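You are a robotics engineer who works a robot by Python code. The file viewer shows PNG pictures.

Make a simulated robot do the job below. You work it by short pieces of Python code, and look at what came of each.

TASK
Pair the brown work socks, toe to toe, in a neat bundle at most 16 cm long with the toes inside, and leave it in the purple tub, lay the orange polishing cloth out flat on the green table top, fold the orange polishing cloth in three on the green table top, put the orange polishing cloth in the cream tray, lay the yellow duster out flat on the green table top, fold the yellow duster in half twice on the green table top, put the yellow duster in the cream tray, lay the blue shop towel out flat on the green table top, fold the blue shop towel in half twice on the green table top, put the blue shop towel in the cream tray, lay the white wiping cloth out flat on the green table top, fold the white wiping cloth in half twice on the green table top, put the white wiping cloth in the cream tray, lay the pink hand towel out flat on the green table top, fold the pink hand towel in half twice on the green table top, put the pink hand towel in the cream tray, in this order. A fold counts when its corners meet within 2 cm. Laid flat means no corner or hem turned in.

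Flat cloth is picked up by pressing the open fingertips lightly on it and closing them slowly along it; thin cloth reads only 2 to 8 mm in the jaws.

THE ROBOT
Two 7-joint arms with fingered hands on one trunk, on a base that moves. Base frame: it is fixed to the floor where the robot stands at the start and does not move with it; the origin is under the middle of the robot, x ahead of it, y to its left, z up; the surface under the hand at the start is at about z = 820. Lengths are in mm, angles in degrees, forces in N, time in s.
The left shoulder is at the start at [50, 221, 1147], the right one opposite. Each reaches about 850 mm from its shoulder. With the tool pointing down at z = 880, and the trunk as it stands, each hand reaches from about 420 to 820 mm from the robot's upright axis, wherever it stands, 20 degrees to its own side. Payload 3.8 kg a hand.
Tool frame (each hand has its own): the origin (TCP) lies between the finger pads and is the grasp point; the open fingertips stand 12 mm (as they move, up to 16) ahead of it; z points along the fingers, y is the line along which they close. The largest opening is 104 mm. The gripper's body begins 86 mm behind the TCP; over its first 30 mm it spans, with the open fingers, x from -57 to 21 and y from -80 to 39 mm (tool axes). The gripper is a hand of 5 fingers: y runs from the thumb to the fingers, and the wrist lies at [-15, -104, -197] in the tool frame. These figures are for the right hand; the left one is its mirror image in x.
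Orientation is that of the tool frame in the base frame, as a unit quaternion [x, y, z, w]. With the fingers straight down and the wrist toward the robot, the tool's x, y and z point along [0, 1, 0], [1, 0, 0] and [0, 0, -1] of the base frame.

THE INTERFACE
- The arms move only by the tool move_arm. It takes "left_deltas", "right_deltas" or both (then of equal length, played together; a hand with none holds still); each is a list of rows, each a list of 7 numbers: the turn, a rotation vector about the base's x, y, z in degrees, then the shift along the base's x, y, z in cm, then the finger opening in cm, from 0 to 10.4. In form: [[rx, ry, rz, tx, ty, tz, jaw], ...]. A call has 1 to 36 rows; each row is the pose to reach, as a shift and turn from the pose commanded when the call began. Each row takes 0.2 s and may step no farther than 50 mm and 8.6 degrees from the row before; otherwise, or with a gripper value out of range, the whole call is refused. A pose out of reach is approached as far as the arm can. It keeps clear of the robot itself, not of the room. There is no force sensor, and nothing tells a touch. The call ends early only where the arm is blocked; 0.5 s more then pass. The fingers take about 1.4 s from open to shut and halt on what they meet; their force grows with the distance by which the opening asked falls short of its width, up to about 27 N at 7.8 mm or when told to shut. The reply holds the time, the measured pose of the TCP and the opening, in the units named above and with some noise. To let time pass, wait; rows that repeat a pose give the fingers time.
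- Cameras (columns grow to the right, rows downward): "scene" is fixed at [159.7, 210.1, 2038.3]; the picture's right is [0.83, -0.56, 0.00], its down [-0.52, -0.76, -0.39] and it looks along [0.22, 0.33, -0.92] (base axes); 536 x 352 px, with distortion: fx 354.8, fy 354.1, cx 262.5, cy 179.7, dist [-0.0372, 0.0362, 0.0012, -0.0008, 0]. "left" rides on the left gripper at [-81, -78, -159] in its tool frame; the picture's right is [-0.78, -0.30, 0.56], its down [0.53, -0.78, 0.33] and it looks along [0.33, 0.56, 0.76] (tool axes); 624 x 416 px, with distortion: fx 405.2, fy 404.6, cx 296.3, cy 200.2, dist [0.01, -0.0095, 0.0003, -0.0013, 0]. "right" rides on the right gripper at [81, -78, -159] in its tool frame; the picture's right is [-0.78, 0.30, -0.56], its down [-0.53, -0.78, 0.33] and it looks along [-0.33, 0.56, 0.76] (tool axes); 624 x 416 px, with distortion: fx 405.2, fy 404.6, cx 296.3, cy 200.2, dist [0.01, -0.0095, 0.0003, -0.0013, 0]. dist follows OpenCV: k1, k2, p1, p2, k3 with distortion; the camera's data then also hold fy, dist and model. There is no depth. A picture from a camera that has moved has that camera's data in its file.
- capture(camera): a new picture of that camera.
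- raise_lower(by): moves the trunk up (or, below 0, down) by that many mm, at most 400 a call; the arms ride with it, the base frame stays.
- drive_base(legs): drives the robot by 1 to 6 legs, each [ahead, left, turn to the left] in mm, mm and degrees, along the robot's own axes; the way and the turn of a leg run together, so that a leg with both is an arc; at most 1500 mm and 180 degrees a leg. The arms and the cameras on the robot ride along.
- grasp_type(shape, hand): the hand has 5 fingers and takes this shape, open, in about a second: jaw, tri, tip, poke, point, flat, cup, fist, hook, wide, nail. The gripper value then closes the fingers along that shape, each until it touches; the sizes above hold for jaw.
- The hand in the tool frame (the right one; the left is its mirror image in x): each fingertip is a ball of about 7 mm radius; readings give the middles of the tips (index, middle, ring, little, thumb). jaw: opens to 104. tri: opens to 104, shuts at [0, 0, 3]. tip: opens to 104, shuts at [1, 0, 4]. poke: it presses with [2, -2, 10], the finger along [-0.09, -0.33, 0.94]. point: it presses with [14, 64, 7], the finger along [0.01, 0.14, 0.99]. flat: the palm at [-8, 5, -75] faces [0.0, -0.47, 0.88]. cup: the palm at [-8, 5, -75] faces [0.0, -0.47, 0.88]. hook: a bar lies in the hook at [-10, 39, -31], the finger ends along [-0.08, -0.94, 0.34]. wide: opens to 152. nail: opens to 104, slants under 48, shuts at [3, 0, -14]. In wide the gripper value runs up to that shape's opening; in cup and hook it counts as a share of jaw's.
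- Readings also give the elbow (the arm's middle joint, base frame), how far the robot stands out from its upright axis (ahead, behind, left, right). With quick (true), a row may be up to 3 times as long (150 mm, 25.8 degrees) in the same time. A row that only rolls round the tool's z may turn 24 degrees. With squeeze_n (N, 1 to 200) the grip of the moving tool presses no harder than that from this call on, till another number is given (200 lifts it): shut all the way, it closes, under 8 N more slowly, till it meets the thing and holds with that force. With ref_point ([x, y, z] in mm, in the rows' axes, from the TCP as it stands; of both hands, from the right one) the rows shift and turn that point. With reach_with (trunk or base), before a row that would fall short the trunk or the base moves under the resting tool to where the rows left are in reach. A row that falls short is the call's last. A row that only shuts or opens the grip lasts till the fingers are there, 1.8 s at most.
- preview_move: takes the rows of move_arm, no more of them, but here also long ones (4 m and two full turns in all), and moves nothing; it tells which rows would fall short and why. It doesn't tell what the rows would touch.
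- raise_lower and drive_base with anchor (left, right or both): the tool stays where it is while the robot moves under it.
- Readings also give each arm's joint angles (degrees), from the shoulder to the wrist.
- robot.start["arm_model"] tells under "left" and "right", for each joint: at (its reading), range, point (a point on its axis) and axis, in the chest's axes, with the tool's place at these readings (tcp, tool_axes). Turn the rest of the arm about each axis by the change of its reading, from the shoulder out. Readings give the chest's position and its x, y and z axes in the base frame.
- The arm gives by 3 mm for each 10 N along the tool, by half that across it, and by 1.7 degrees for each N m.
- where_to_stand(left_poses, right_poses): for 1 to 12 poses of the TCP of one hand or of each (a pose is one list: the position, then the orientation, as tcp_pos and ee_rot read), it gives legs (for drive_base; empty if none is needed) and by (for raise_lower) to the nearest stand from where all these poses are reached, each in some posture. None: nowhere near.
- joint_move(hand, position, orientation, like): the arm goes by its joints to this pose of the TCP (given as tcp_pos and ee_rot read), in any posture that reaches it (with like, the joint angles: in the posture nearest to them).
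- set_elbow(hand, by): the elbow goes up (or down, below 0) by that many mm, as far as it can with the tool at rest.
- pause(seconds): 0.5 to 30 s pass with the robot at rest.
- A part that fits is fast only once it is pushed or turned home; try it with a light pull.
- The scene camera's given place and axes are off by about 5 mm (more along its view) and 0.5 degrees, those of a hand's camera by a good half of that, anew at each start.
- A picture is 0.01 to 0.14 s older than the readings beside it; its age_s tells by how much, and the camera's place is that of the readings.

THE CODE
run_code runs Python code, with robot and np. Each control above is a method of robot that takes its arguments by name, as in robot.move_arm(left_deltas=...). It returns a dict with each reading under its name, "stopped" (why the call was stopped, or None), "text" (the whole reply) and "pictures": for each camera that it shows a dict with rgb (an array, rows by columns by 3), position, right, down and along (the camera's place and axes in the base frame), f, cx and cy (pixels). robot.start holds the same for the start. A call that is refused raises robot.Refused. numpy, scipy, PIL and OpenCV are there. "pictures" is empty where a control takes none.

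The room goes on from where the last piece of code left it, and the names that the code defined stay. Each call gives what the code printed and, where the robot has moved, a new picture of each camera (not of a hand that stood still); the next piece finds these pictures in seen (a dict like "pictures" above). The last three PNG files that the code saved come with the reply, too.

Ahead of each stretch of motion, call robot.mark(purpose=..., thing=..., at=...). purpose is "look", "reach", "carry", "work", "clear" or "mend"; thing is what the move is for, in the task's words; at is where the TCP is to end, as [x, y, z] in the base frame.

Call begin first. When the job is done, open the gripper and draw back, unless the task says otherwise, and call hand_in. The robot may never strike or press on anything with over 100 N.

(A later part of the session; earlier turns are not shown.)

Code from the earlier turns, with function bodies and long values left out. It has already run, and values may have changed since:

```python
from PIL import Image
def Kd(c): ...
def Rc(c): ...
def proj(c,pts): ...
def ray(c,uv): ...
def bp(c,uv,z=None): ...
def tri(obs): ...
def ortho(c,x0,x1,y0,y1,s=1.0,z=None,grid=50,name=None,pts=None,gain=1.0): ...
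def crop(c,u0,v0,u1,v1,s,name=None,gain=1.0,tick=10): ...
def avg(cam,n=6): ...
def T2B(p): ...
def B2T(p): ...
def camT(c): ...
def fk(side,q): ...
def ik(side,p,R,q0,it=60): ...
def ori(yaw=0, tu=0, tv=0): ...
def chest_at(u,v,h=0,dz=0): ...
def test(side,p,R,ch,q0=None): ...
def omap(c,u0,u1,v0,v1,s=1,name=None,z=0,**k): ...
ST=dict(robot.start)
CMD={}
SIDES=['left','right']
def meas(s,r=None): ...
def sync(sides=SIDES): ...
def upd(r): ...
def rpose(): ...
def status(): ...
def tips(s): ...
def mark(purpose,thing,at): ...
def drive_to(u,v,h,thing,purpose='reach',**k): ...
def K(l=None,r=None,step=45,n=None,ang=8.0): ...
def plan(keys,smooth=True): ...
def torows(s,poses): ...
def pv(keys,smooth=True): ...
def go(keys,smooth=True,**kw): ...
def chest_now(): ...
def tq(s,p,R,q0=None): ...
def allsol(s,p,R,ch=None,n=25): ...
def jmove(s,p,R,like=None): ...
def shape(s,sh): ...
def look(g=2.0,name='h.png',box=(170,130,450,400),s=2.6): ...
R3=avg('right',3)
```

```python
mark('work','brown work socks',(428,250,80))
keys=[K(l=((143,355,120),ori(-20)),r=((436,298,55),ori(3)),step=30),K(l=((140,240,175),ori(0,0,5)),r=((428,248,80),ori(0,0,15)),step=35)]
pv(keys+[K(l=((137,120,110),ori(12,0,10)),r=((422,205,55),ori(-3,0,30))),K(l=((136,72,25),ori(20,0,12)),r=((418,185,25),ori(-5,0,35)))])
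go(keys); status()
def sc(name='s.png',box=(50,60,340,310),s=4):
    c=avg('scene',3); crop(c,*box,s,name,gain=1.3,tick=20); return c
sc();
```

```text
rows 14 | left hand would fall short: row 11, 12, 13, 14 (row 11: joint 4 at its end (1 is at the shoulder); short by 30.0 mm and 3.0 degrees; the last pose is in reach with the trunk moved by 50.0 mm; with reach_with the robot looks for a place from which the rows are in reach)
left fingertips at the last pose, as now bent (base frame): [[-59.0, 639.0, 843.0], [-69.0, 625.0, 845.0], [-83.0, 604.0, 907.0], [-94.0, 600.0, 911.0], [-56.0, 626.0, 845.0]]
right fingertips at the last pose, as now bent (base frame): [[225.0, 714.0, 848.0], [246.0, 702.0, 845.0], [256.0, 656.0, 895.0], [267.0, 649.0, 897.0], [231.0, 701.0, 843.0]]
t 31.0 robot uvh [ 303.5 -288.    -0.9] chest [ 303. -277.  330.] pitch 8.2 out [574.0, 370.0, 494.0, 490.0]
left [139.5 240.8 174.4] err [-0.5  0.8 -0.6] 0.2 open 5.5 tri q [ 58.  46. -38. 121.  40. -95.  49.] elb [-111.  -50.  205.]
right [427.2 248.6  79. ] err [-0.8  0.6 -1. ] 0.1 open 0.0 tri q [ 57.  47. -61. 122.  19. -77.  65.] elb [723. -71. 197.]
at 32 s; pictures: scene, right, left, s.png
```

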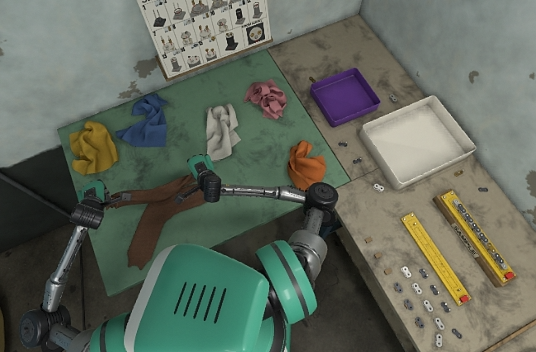

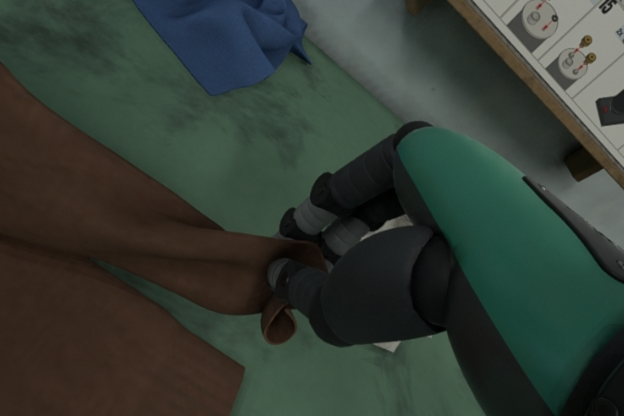

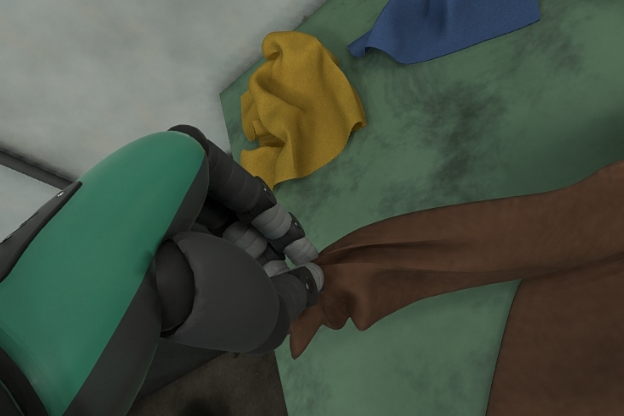

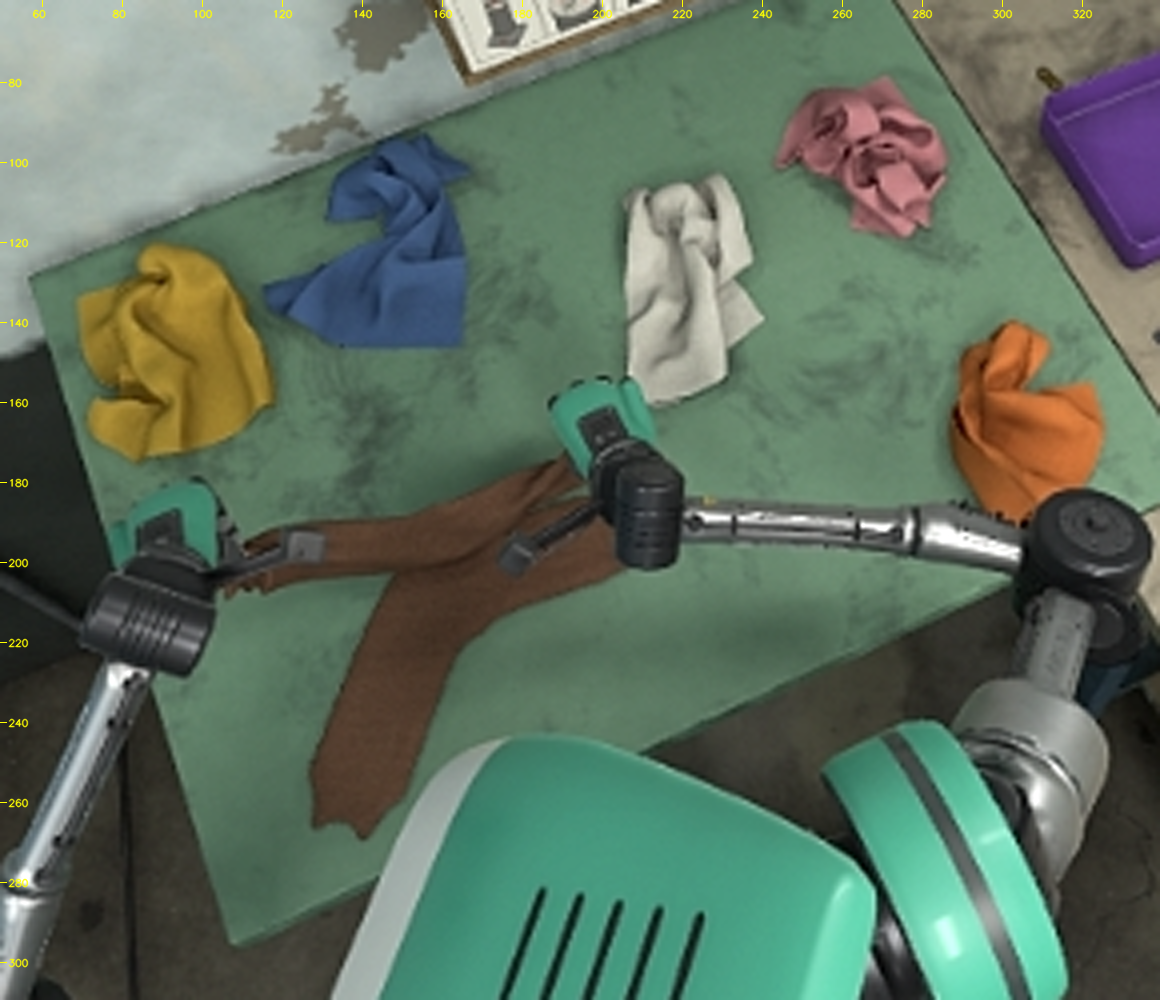

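```python
mark('work','brown work socks',(440,265,135))
go([K(l=((122,255,150),ori(0,0,5)),r=((440,265,135),ori(0,0,25)),step=20)]); status()
sc();
```

```text
t 33.3 robot uvh [ 303.5 -288.    -0.9] chest [ 302. -277.  331.] pitch 8.2 out [585.0, 370.0, 503.0, 503.0]
left [122.9 255.1 149. ] err [ 0.9  0.1 -1. ] 0.1 open 5.5 tri q [ 55.  48. -38. 118.  39. -89.  47.] elb [-117.  -63.  204.]
right [442.1 263.8 136.5] err [ 2.1 -1.2  1.5] 0.3 open 0.0 tri q [ 59.  51. -59. 125.  14. -75.  66.] elb [741. -75. 210.]
at 34 s; pictures: scene, right, left, s.png
```

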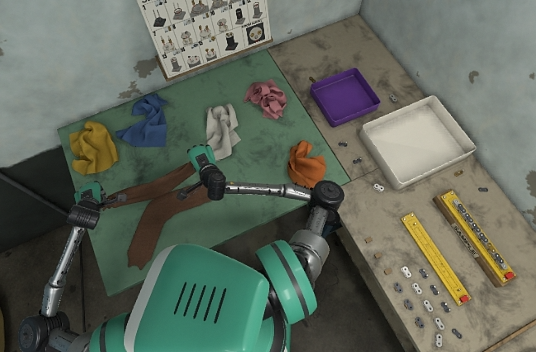

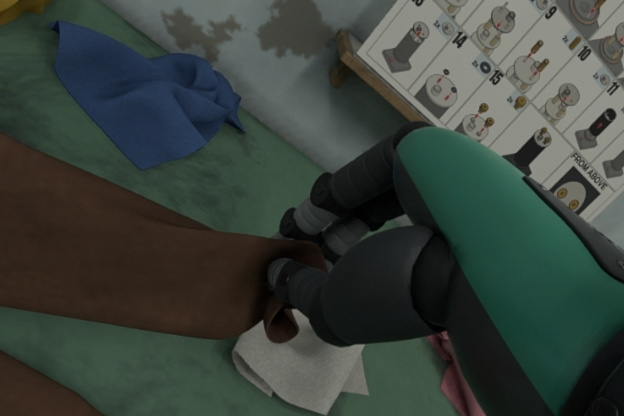

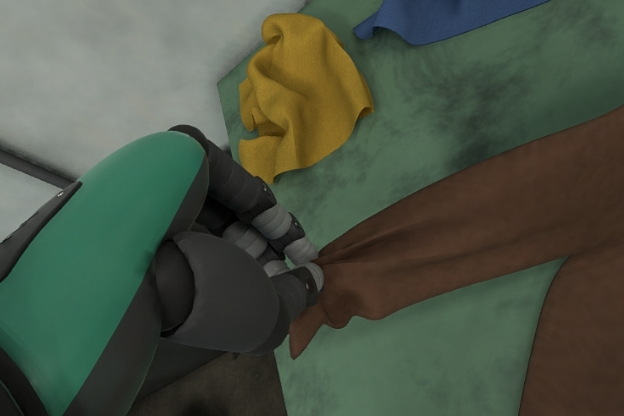

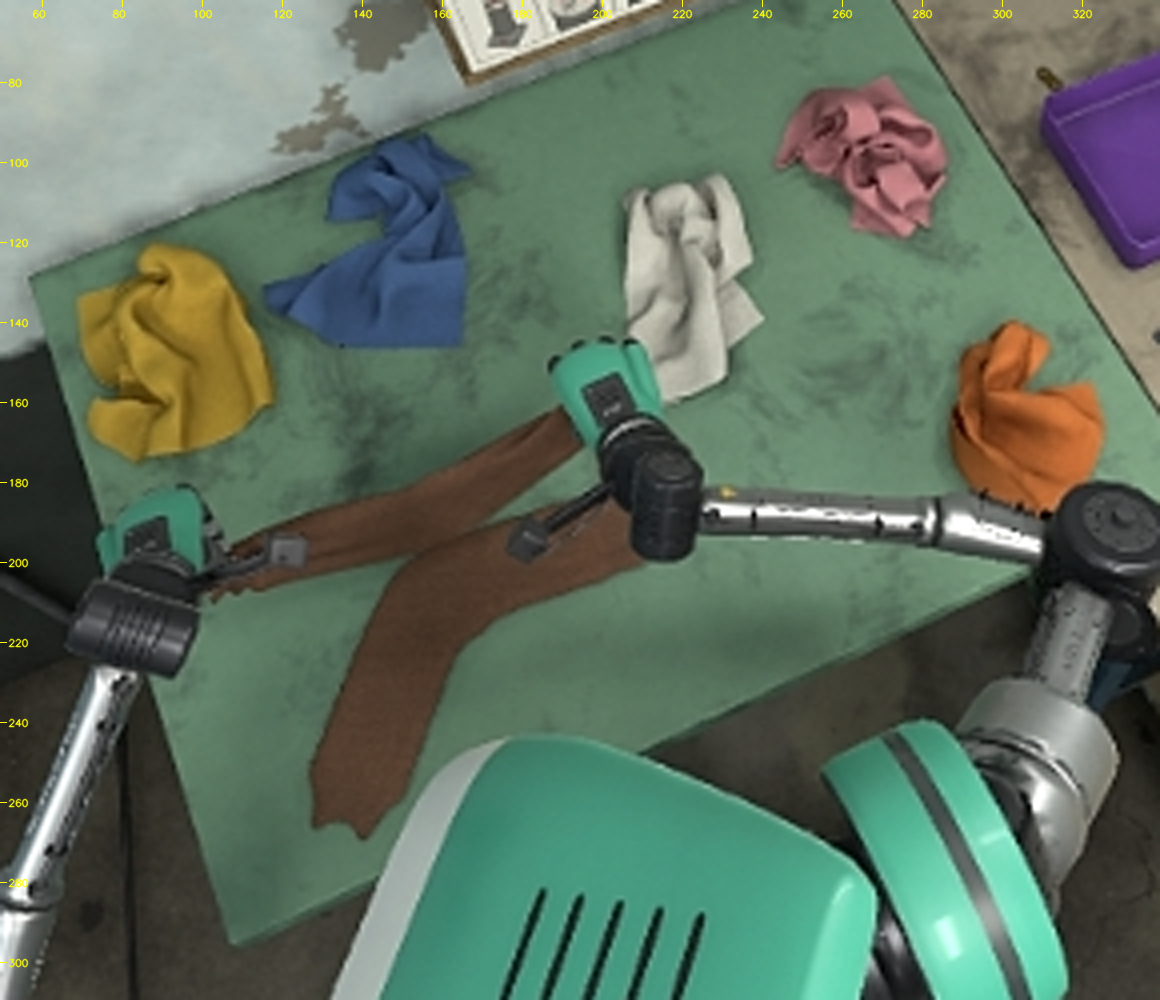

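```python
def onv(c,uv,v):
    c=camT(c); d=ray(c,uv); t=(v-c['position'][1])/d[:,1]; return c['position']+d*t[:,None]
Sx=avg('scene',2)
print(onv(Sx,[(153,198),(152,180.5),(165,192)],262).round())
keys=[K(l=((124,205,125),ori(3,0,3)),r=((437,232,95),ori(0,0,30)),step=22),K(l=((130,125,80),ori(8,0,0)),r=((428,200,55),ori(-3,0,35)),step=25),K(l=((133,70,32),ori(15,0,3)),r=((421,182,32),ori(-5,0,35)),step=20)]
pv(keys);
```

```text
[[247. 262.   9.]
 [282. 262. 136.]
 [295. 262.  15.]]
rows 11 | left hand would fall short: row 9, 10, 11 (row 9: joint 4 at its end (1 is at the shoulder); short by 20.0 mm and 2.0 degrees; the last pose is in reach with the trunk moved by 50.0 mm; with reach_with the robot looks for a place from which the rows are in reach)
left fingertips at the last pose, as now bent (base frame): [[-61.0, 637.0, 849.0], [-73.0, 625.0, 853.0], [-85.0, 615.0, 917.0], [-97.0, 612.0, 922.0], [-60.0, 624.0, 852.0]]
right fingertips at the last pose, as now bent (base frame): [[233.0, 710.0, 854.0], [250.0, 697.0, 851.0], [258.0, 652.0, 902.0], [269.0, 646.0, 904.0], [235.0, 697.0, 850.0]]
at 34 s; pictures: scene
```

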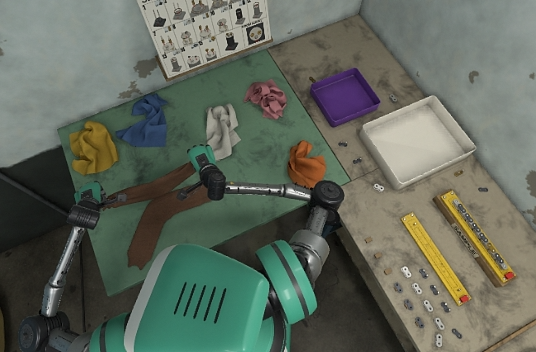

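```python
print(tq('left',(133,70,32),ori(15,0,3)))
for o in [(0,0,0),(0,0,-8),(0,15,0),(10,0,-12),(-15,0,0)]:
    keys=[K(l=((124,205,125),ori(0,0,0)),r=((437,232,95),ori(0,0,30)),step=22),K(l=((130,125,80),ori(*o)),r=((428,200,55),ori(-3,0,35)),step=25),K(l=((133,70,32),ori(*o)),r=((421,182,32),ori(-5,0,35)),step=20)]
    out=plan(keys); r=robot.preview_move(**{s+'_deltas':torows(s,out[s]) for s in out}); print(o,tq('left',(133,70,32),ori(*o))[0],r['text'][:150].split('\n')[0])
print(r.keys())
```

```text
(array([ 33.,  63., -55., 143.,  15., -96.,  86.]), np.float64(46.0), np.float64(6.7), array([-167., -151.,  195.]))
(0, 0, 0) [ 30.  71. -48. 143.  25. -82.  72.] left hand would fall short: row 9, 10, 11 (row 9: joint 4 at its end (1 is at the shoulder); short by 20.0 mm and 0.0 degrees; the last pose is in rea
(0, 0, -8) [ 40.  68. -52. 143.  38. -85.  70.] left hand would fall short: row 11 (row 11: joint 4 at its end (1 is at the shoulder); short by 7.0 mm and 0.0 degrees; the last pose is in reach with
(0, 15, 0) [  9.  86. -28. 143.  30. -54.  82.] left hand would fall short: row 9, 10, 11 (row 9: joint 4 at its end (1 is at the shoulder); short by 17.0 mm and 0.0 degrees; the last pose is in rea
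(10, 0, -12) [ 54.  65. -64. 142.  42. -93.  81.] every row is in reach
(-15, 0, 0) [ 24.  77. -40. 143.  32. -66.  58.] left hand would fall short: row 9, 10, 11 (row 9: joint 4 at its end (1 is at the shoulder); short by 10.0 mm and 0.0 degrees; the last pose is in rea
dict_keys(['stopped', 'text', 'left hand would fall short', 'left fingertips at the last pose, as now bent (base frame)', 'right fingertips at the last pose, as now bent (base frame)', 'pictures'])
at 34 s; pictures: scene
```

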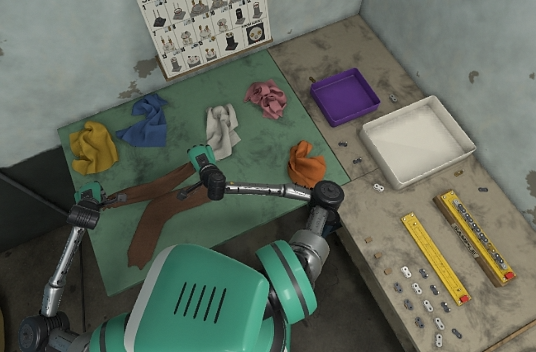

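```python
mark('work','brown work socks',(421,182,32))
keep={s:list(CMD[s]) for s in SIDES}
upd(robot.raise_lower(by=80,anchor='both')); status(); sync()
keys=[K(l=((124,205,125),ori(3,0,3)),r=((437,232,95),ori(0,0,30)),step=22),K(l=((130,125,80),ori(8,0,3)),r=((428,200,55),ori(-3,0,35)),step=25),K(l=((133,70,32),ori(15,0,5)),r=((421,182,32),ori(-5,0,35)),step=20)]
r=pv(keys)
if 'every row' in r['text']:
    go(keys); status(); sc()
```

```text
t 35.9 robot uvh [ 303.6 -288.    -0.9] chest [ 303. -301.  412.] pitch 3.6 out [586.0, 370.0, 499.0, 493.0]
left [122.5 255.6 148.7] err [ 0.5  0.6 -1.3] 0.1 open 5.5 tri q [ 45.  47. -44. 112.  31. -77.  48.] elb [-114.  -98.  263.]
right [441.6 266.2 133.5] err [ 1.6  1.2 -1.5] 0.2 open 0.0 tri q [ 50.  48. -66. 115.   3. -64.  72.] elb [ 728. -101.  271.]
rows 11 | every row is in reach
left fingertips at the last pose, as now bent (base frame): [[-62.0, 637.0, 850.0], [-73.0, 624.0, 854.0], [-86.0, 612.0, 918.0], [-98.0, 609.0, 922.0], [-60.0, 624.0, 853.0]]
right fingertips at the last pose, as now bent (base frame): [[233.0, 709.0, 856.0], [249.0, 696.0, 853.0], [258.0, 651.0, 903.0], [269.0, 644.0, 906.0], [235.0, 696.0, 851.0]]
t 39.0 robot uvh [ 303.5 -288.    -0.9] chest [ 303. -300.  413.] pitch 3.6 out [493.0, 370.0, 521.0, 478.0]
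left [132.8  69.9  32.6] err [-0.2 -0.1  0.6] 0.2 open 5.4 tri q [ 15.  56. -54. 136.  -1. -84.  84.] elb [-145. -198.  235.]
right [420.4 181.1  33.7] err [-0.6 -0.9  1.7] 0.1 open 0.0 tri q [ 30.  45. -74. 116. -36. -69.  96.] elb [ 712. -162.  214.]
at 39 s; pictures: scene, right, left, s.png
```

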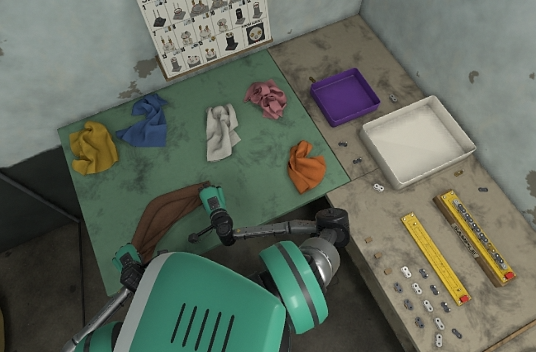

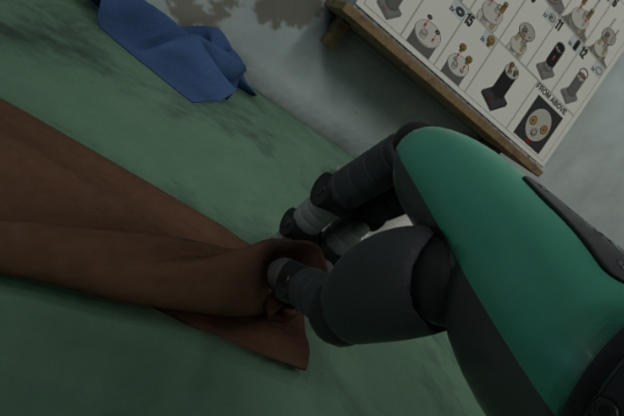

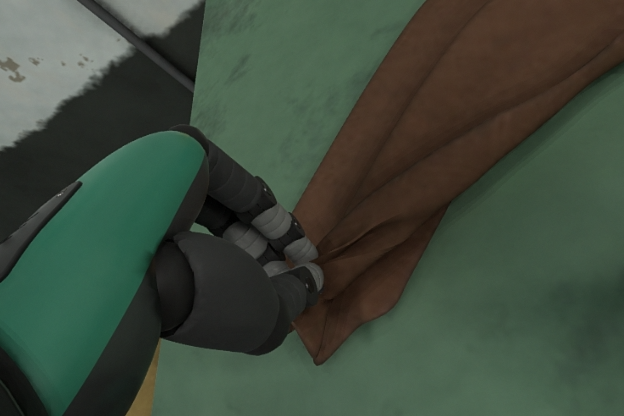

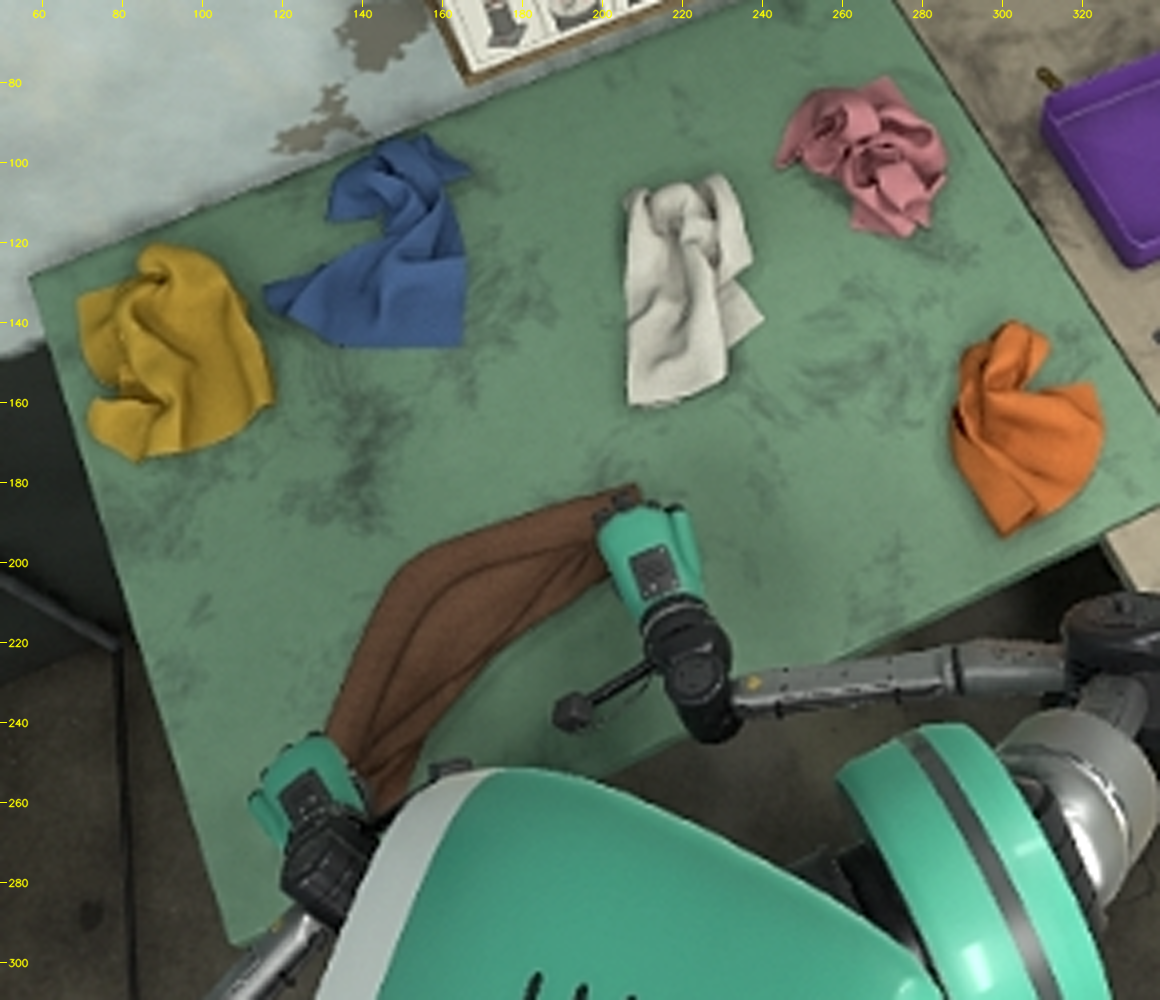

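```python
def maps(box,s=2,z=5,cams=('scene','left','right'),name='m.png',pts=None,n=3,gain=None):
    ims=[];cs={}
    for c in cams:
        cs[c]=avg(c,n); ims.append(omap(cs[c],*box,s,z=z,gain=(gain or {}).get(c,1.3 if c=='scene' else 1.9),pts=pts))
    w=ims[0].shape[1];h=ims[0].shape[0]
    Image.fromarray(np.vstack(ims) if w>h*1.2 else np.hstack(ims)).save(name); return cs
cs=maps((50,500,10,290),2.0,z=8)
look()
```

```text
at 39 s; pictures: m.png, h.png
```

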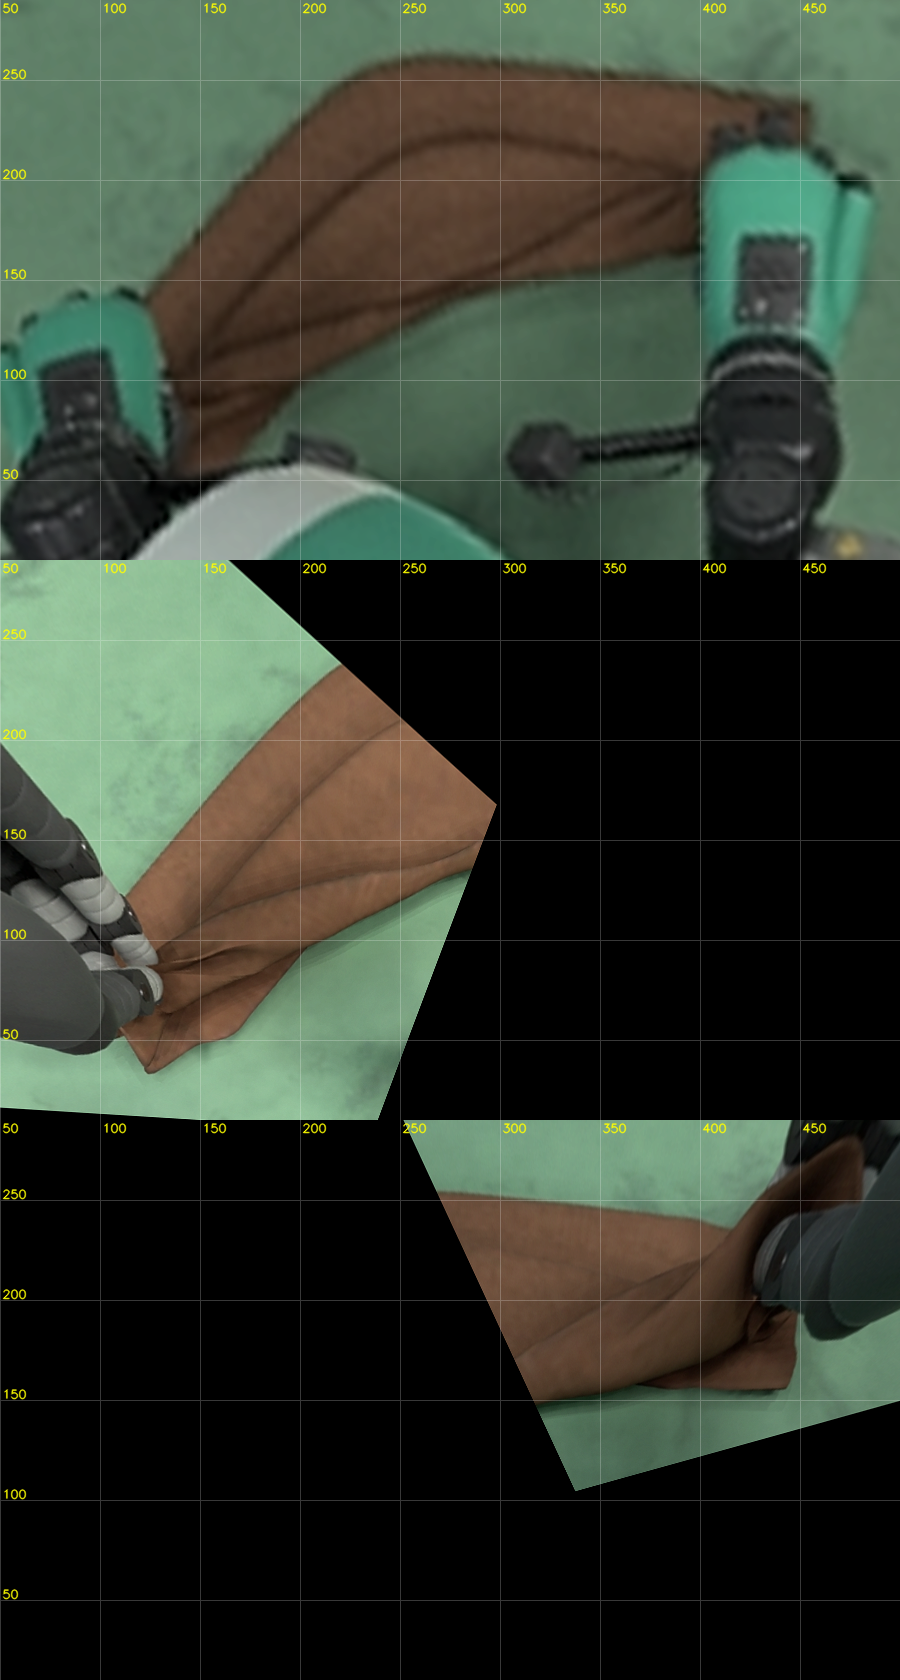

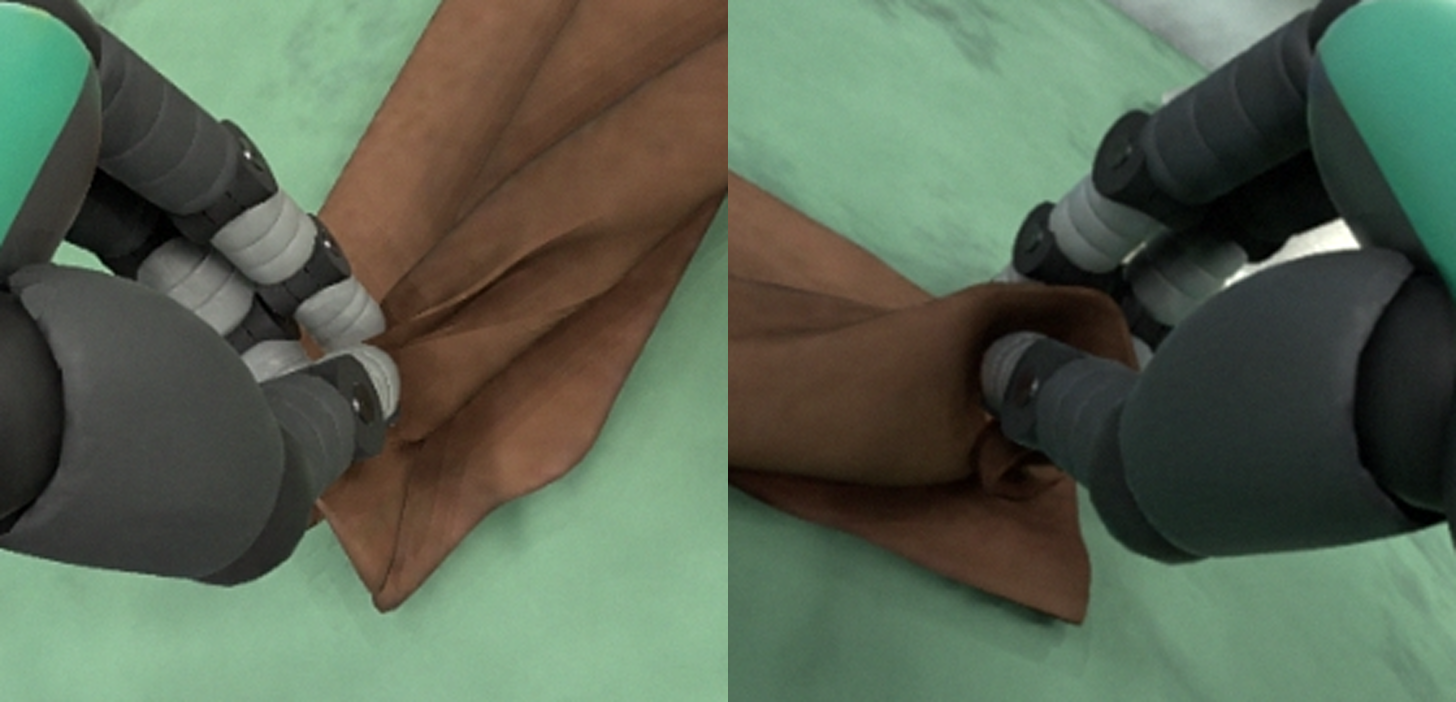

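```python
keys=[K(l=((128,120,95),ori(10,0,15)),r=((430,225,95),ori(-3,0,40)),step=30),
      K(l=((122,225,138),ori(5,0,30)),r=((434,300,128),ori(0,0,50)),step=35),
      K(l=((126,165,95),ori(8,0,45)),r=((427,245,85),ori(0,0,58)),step=25),
      K(l=((134,84,42),ori(10,0,58)),r=((418,202,53),ori(0,0,62)),step=22)]
r=pv(keys)
print(tq('left',(134,84,42),ori(10,0,58)),tq('right',(418,202,53),ori(0,0,62)))
```

```text
rows 15 | every row is in reach
left fingertips at the last pose, as now bent (base frame): [[-58.0, 648.0, 870.0], [-69.0, 639.0, 862.0], [-90.0, 582.0, 890.0], [-102.0, 578.0, 890.0], [-57.0, 638.0, 861.0]]
right fingertips at the last pose, as now bent (base frame): [[231.0, 727.0, 881.0], [249.0, 717.0, 875.0], [256.0, 655.0, 902.0], [267.0, 648.0, 902.0], [235.0, 717.0, 872.0]]
(array([ -7.,  49., -57., 117., -87., -73., 122.]), np.float64(0.0), np.float64(0.0), array([-124., -277.,  203.])) (array([ 17.,  38., -65., 101., -81., -63., 115.]), np.float64(0.0), np.float64(0.0), array([ 685., -196.,  175.]))
at 39 s; pictures: scene
```

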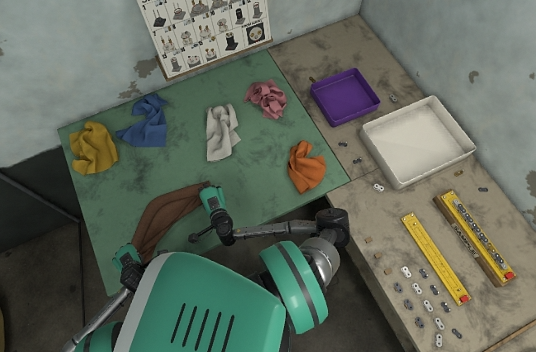

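```python
mark('mend','brown work socks',(418,202,53))
go(keys); status()
cs=maps((50,500,10,290),2.0,z=8,cams=('scene',))
look()
```

```text
t 42.4 robot uvh [ 303.5 -288.    -0.9] chest [ 303. -300.  413.] pitch 3.5 out [510.0, 370.0, 506.0, 462.0]
left [134.8  83.7  43.6] err [ 0.8 -0.3  1.6] 0.3 open 0.0 tri q [ -1.  52. -65. 116. -84. -77. 123.] elb [-133. -259.  206.]
right [417.5 201.4  55.4] err [-0.5 -0.6  2.4] 0.2 open 0.0 tri q [ 28.  41. -78. 101. -74. -70. 116.] elb [ 695. -162.  193.]
at 42 s; pictures: scene, right, left, m.png, h.png
```

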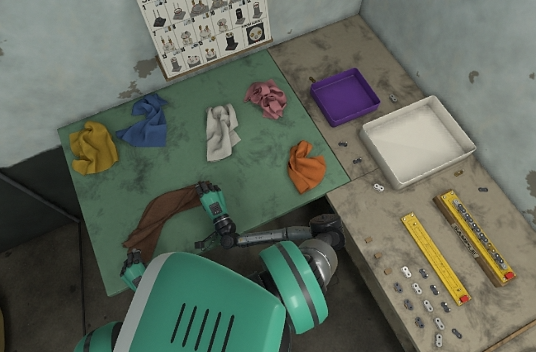

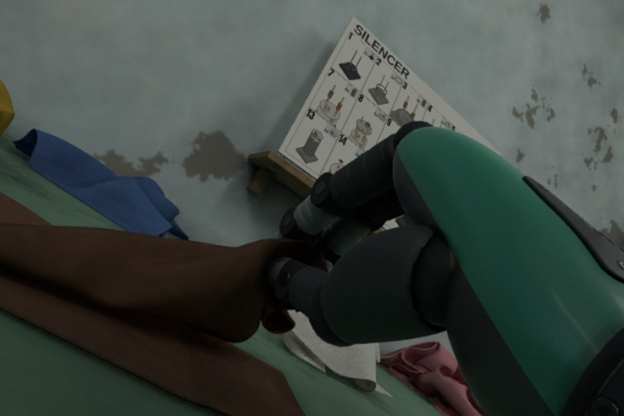

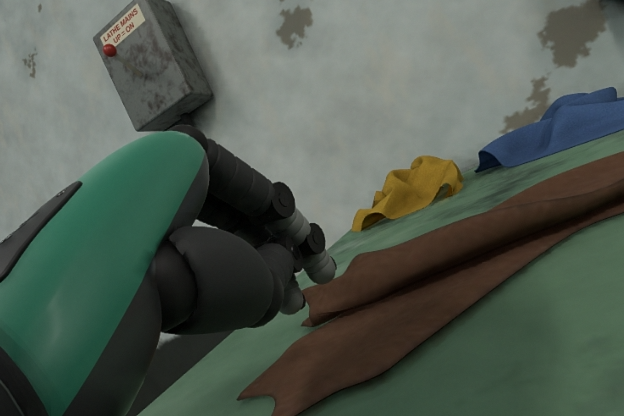

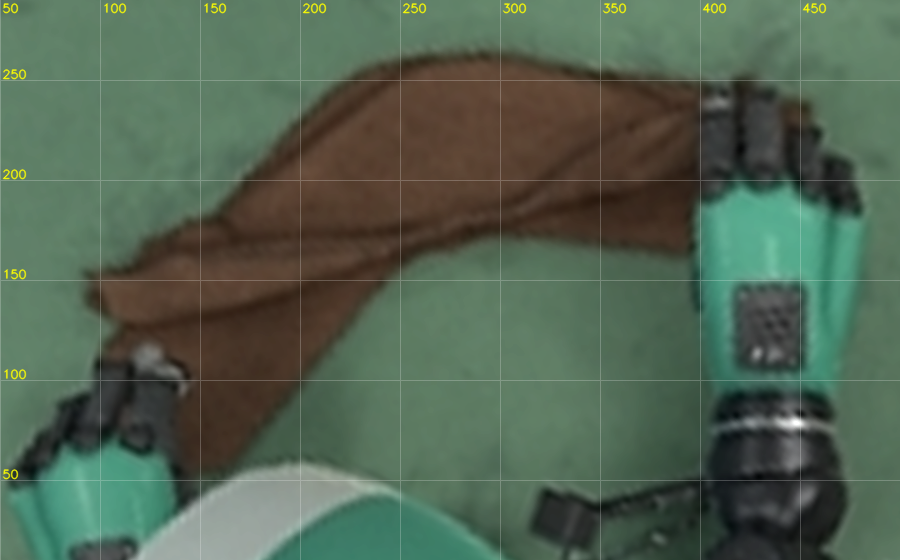

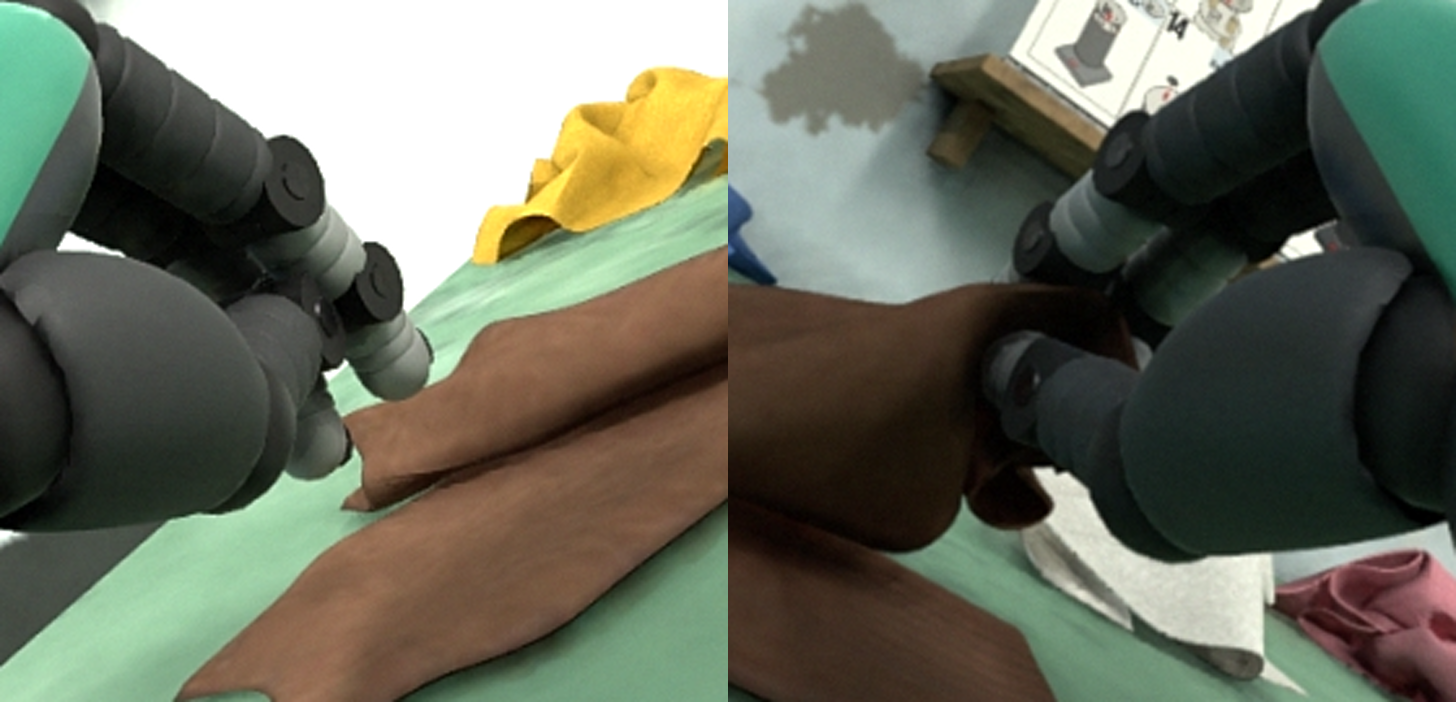

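```python
mark('clear','brown work socks',(420,130,70))
go([K(l=((130,84,60),ori(8,0,50),10),r=((418,196,51),None,20),n=3),
    K(l=((125,100,85),ori(5,0,20),35),r=((418,150,50),ori(0,0,60),26),step=12),
    K(l=((122,120,85),ori(5,0,0),45),r=((425,130,110),ori(0,0,25),45),step=25)]); status()
cs=maps((50,500,10,290),2.0,z=8)
```

```text
t 45.4 robot uvh [ 303.5 -288.    -0.9] chest [ 303. -300.  413.] pitch 3.6 out [465.0, 370.0, 533.0, 507.0]
left [121.1 119.1  85. ] err [-0.9 -0.9  0. ] 0.0 open 15.3 tri q [ 25.  58. -44. 133.  22. -81.  65.] elb [-153. -175.  260.]
right [423.8 128.3 111.6] err [-1.2 -1.7  1.6] 0.4 open 43.7 tri q [ 32.  55. -67. 137. -14. -77.  80.] elb [ 746. -165.  250.]
at 48 s; pictures: scene, right, left, m.png
```

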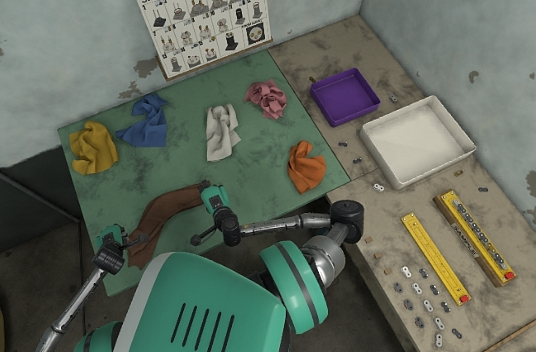

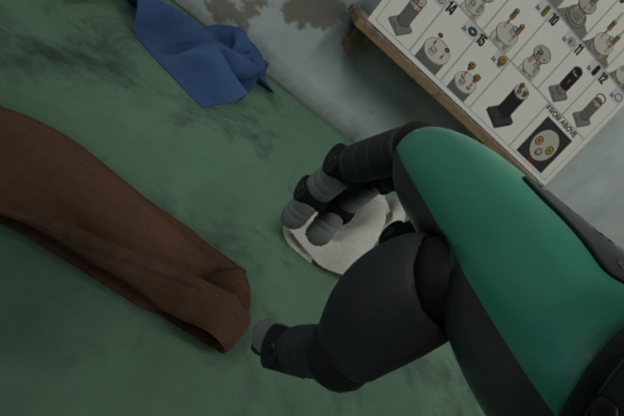

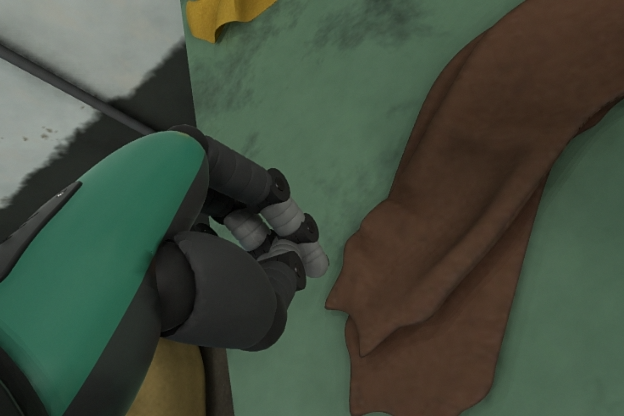

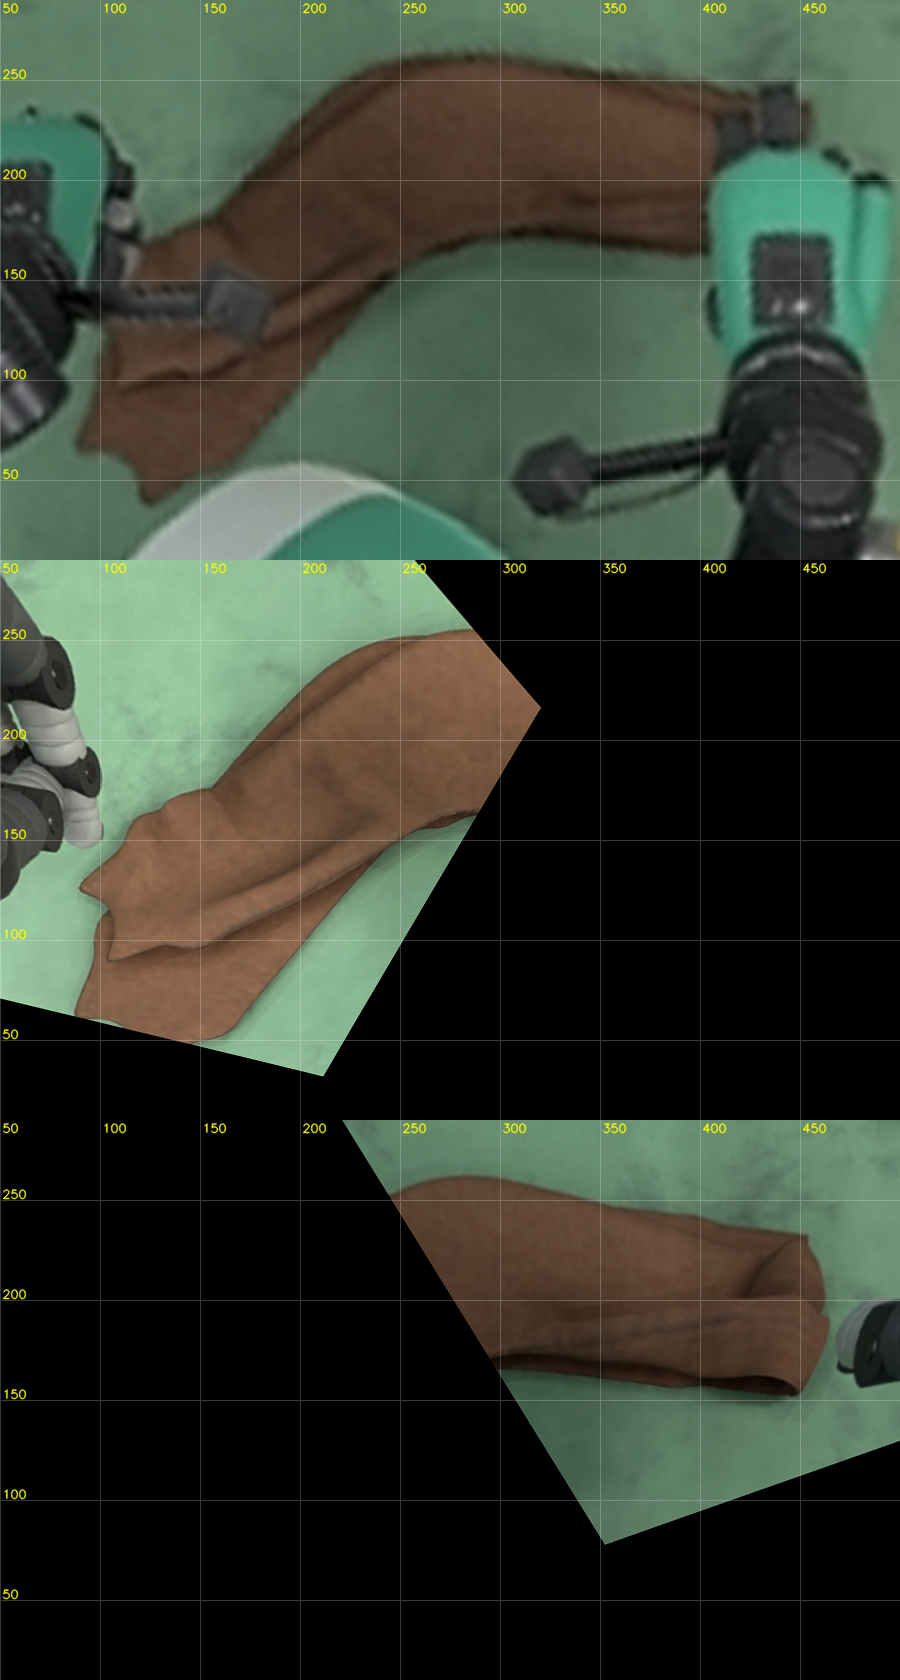

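```python
r=upd(robot.capture(camera='left')); print(ST['left_opening'],ST['left_fingertips']); look(box=(120,100,400,370))
```

```text
15.3 [[-7.1, 1.2, -2.0], [10.3, -0.8, -8.2], [25.5, -6.1, -54.8], [36.4, -9.0, -61.4], [-0.5, 13.6, -10.0]]
at 51 s; pictures: h.png
```

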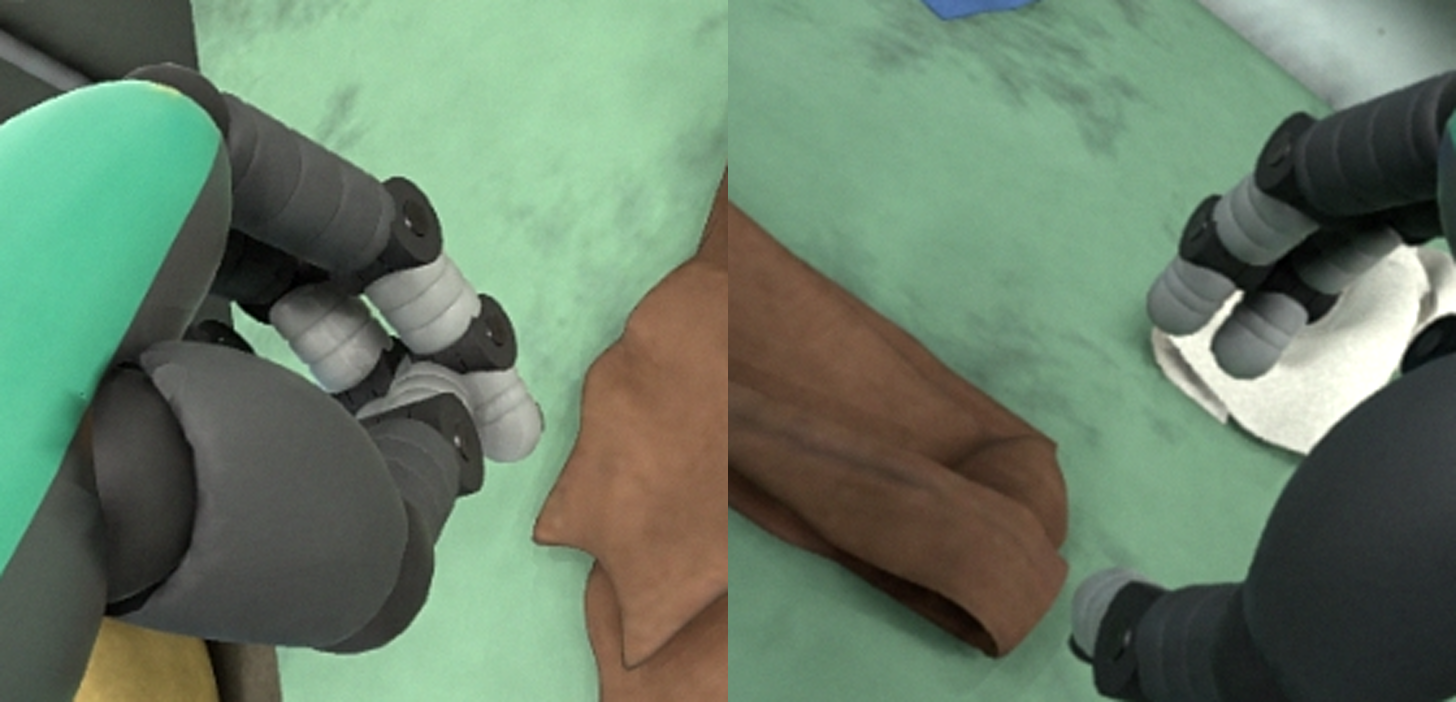

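```python
mark('mend','brown work socks',CMD['left'][0])
shape('left','jaw'); print(ST['left_opening'],ST['left_fingertips']); status()
```

```text
98.3 [[-6.9, 57.0, 2.6], [10.6, 55.4, 5.1], [27.8, 51.5, 1.8], [42.6, 50.1, -15.2], [0.1, -57.7, 2.4]]
t 51.8 robot uvh [ 303.5 -288.    -0.9] chest [ 303. -300.  413.] pitch 3.6 out [480.0, 370.0, 533.0, 507.0]
left [121.1 119.   85.2] err [-0.9 -1.   0.2] 0.1 open 98.3 jaw q [ 25.  58. -44. 133.  22. -81.  65.] elb [-153. -175.  260.]
right [423.9 128.3 111.1] err [-1.1 -1.7  1.1] 0.3 open 43.7 tri q [ 32.  55. -67. 137. -14. -77.  80.] elb [ 749. -162.  252.]
at 52 s; pictures: scene, left
```

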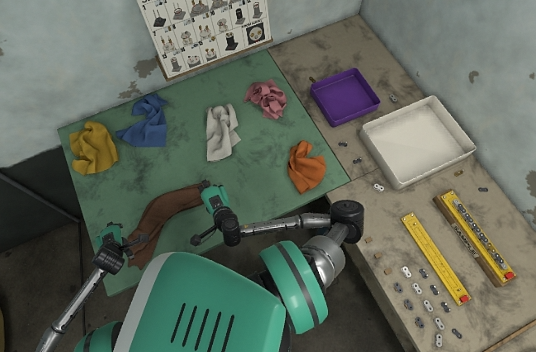

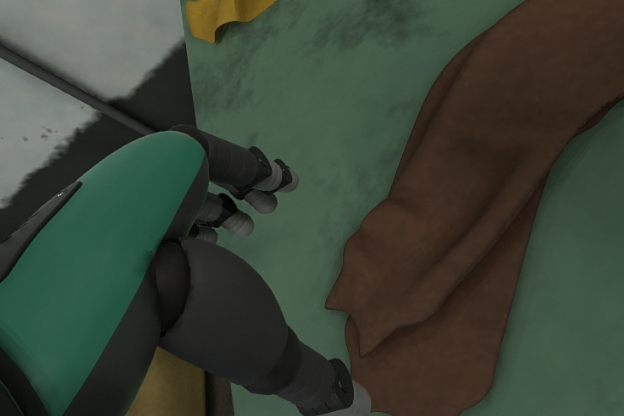

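```python
def tipinfo(s): print(s,'open',ST[s+'_opening'],'err',(meas(s)[0]-CMD[s][0]).round(1),np.array(ST[s+'_fingertips'])[[0,1,4]].tolist(),tips(s)[[0,1,4]].round(1).tolist())
mark('reach','brown work socks',(131,110,18.5))
go([K(l=((131,110,40),ori(23),33),step=18,n=4),K(l=((131,110,18.5),),step=8)]); tipinfo('left')
look(name='h0.png')
go([K(l=((136,98,18),None,1.5),n=7),K(l=(None,),n=1)]); tipinfo('left')
look()
```

```text
left open 32.0 err [ 0.8  0.  -0.3] [[-5.6, 22.0, 4.5], [10.4, 23.2, 3.9], [0.3, -21.7, 3.0]] [[128.3, 132.5, 13.7], [113.1, 127.3, 14.3], [140.1, 90.0, 15.2]]
left open 4.7 err [ 0.4 -1.8  0.6] [[-2.8, 12.7, 4.4], [12.0, 9.5, 2.9], [1.5, 2.0, -2.4]] [[134.0, 109.0, 14.2], [121.7, 100.3, 15.7], [134.3, 97.5, 21.0]]
at 56 s; pictures: scene, left, h0.png, h.png
```

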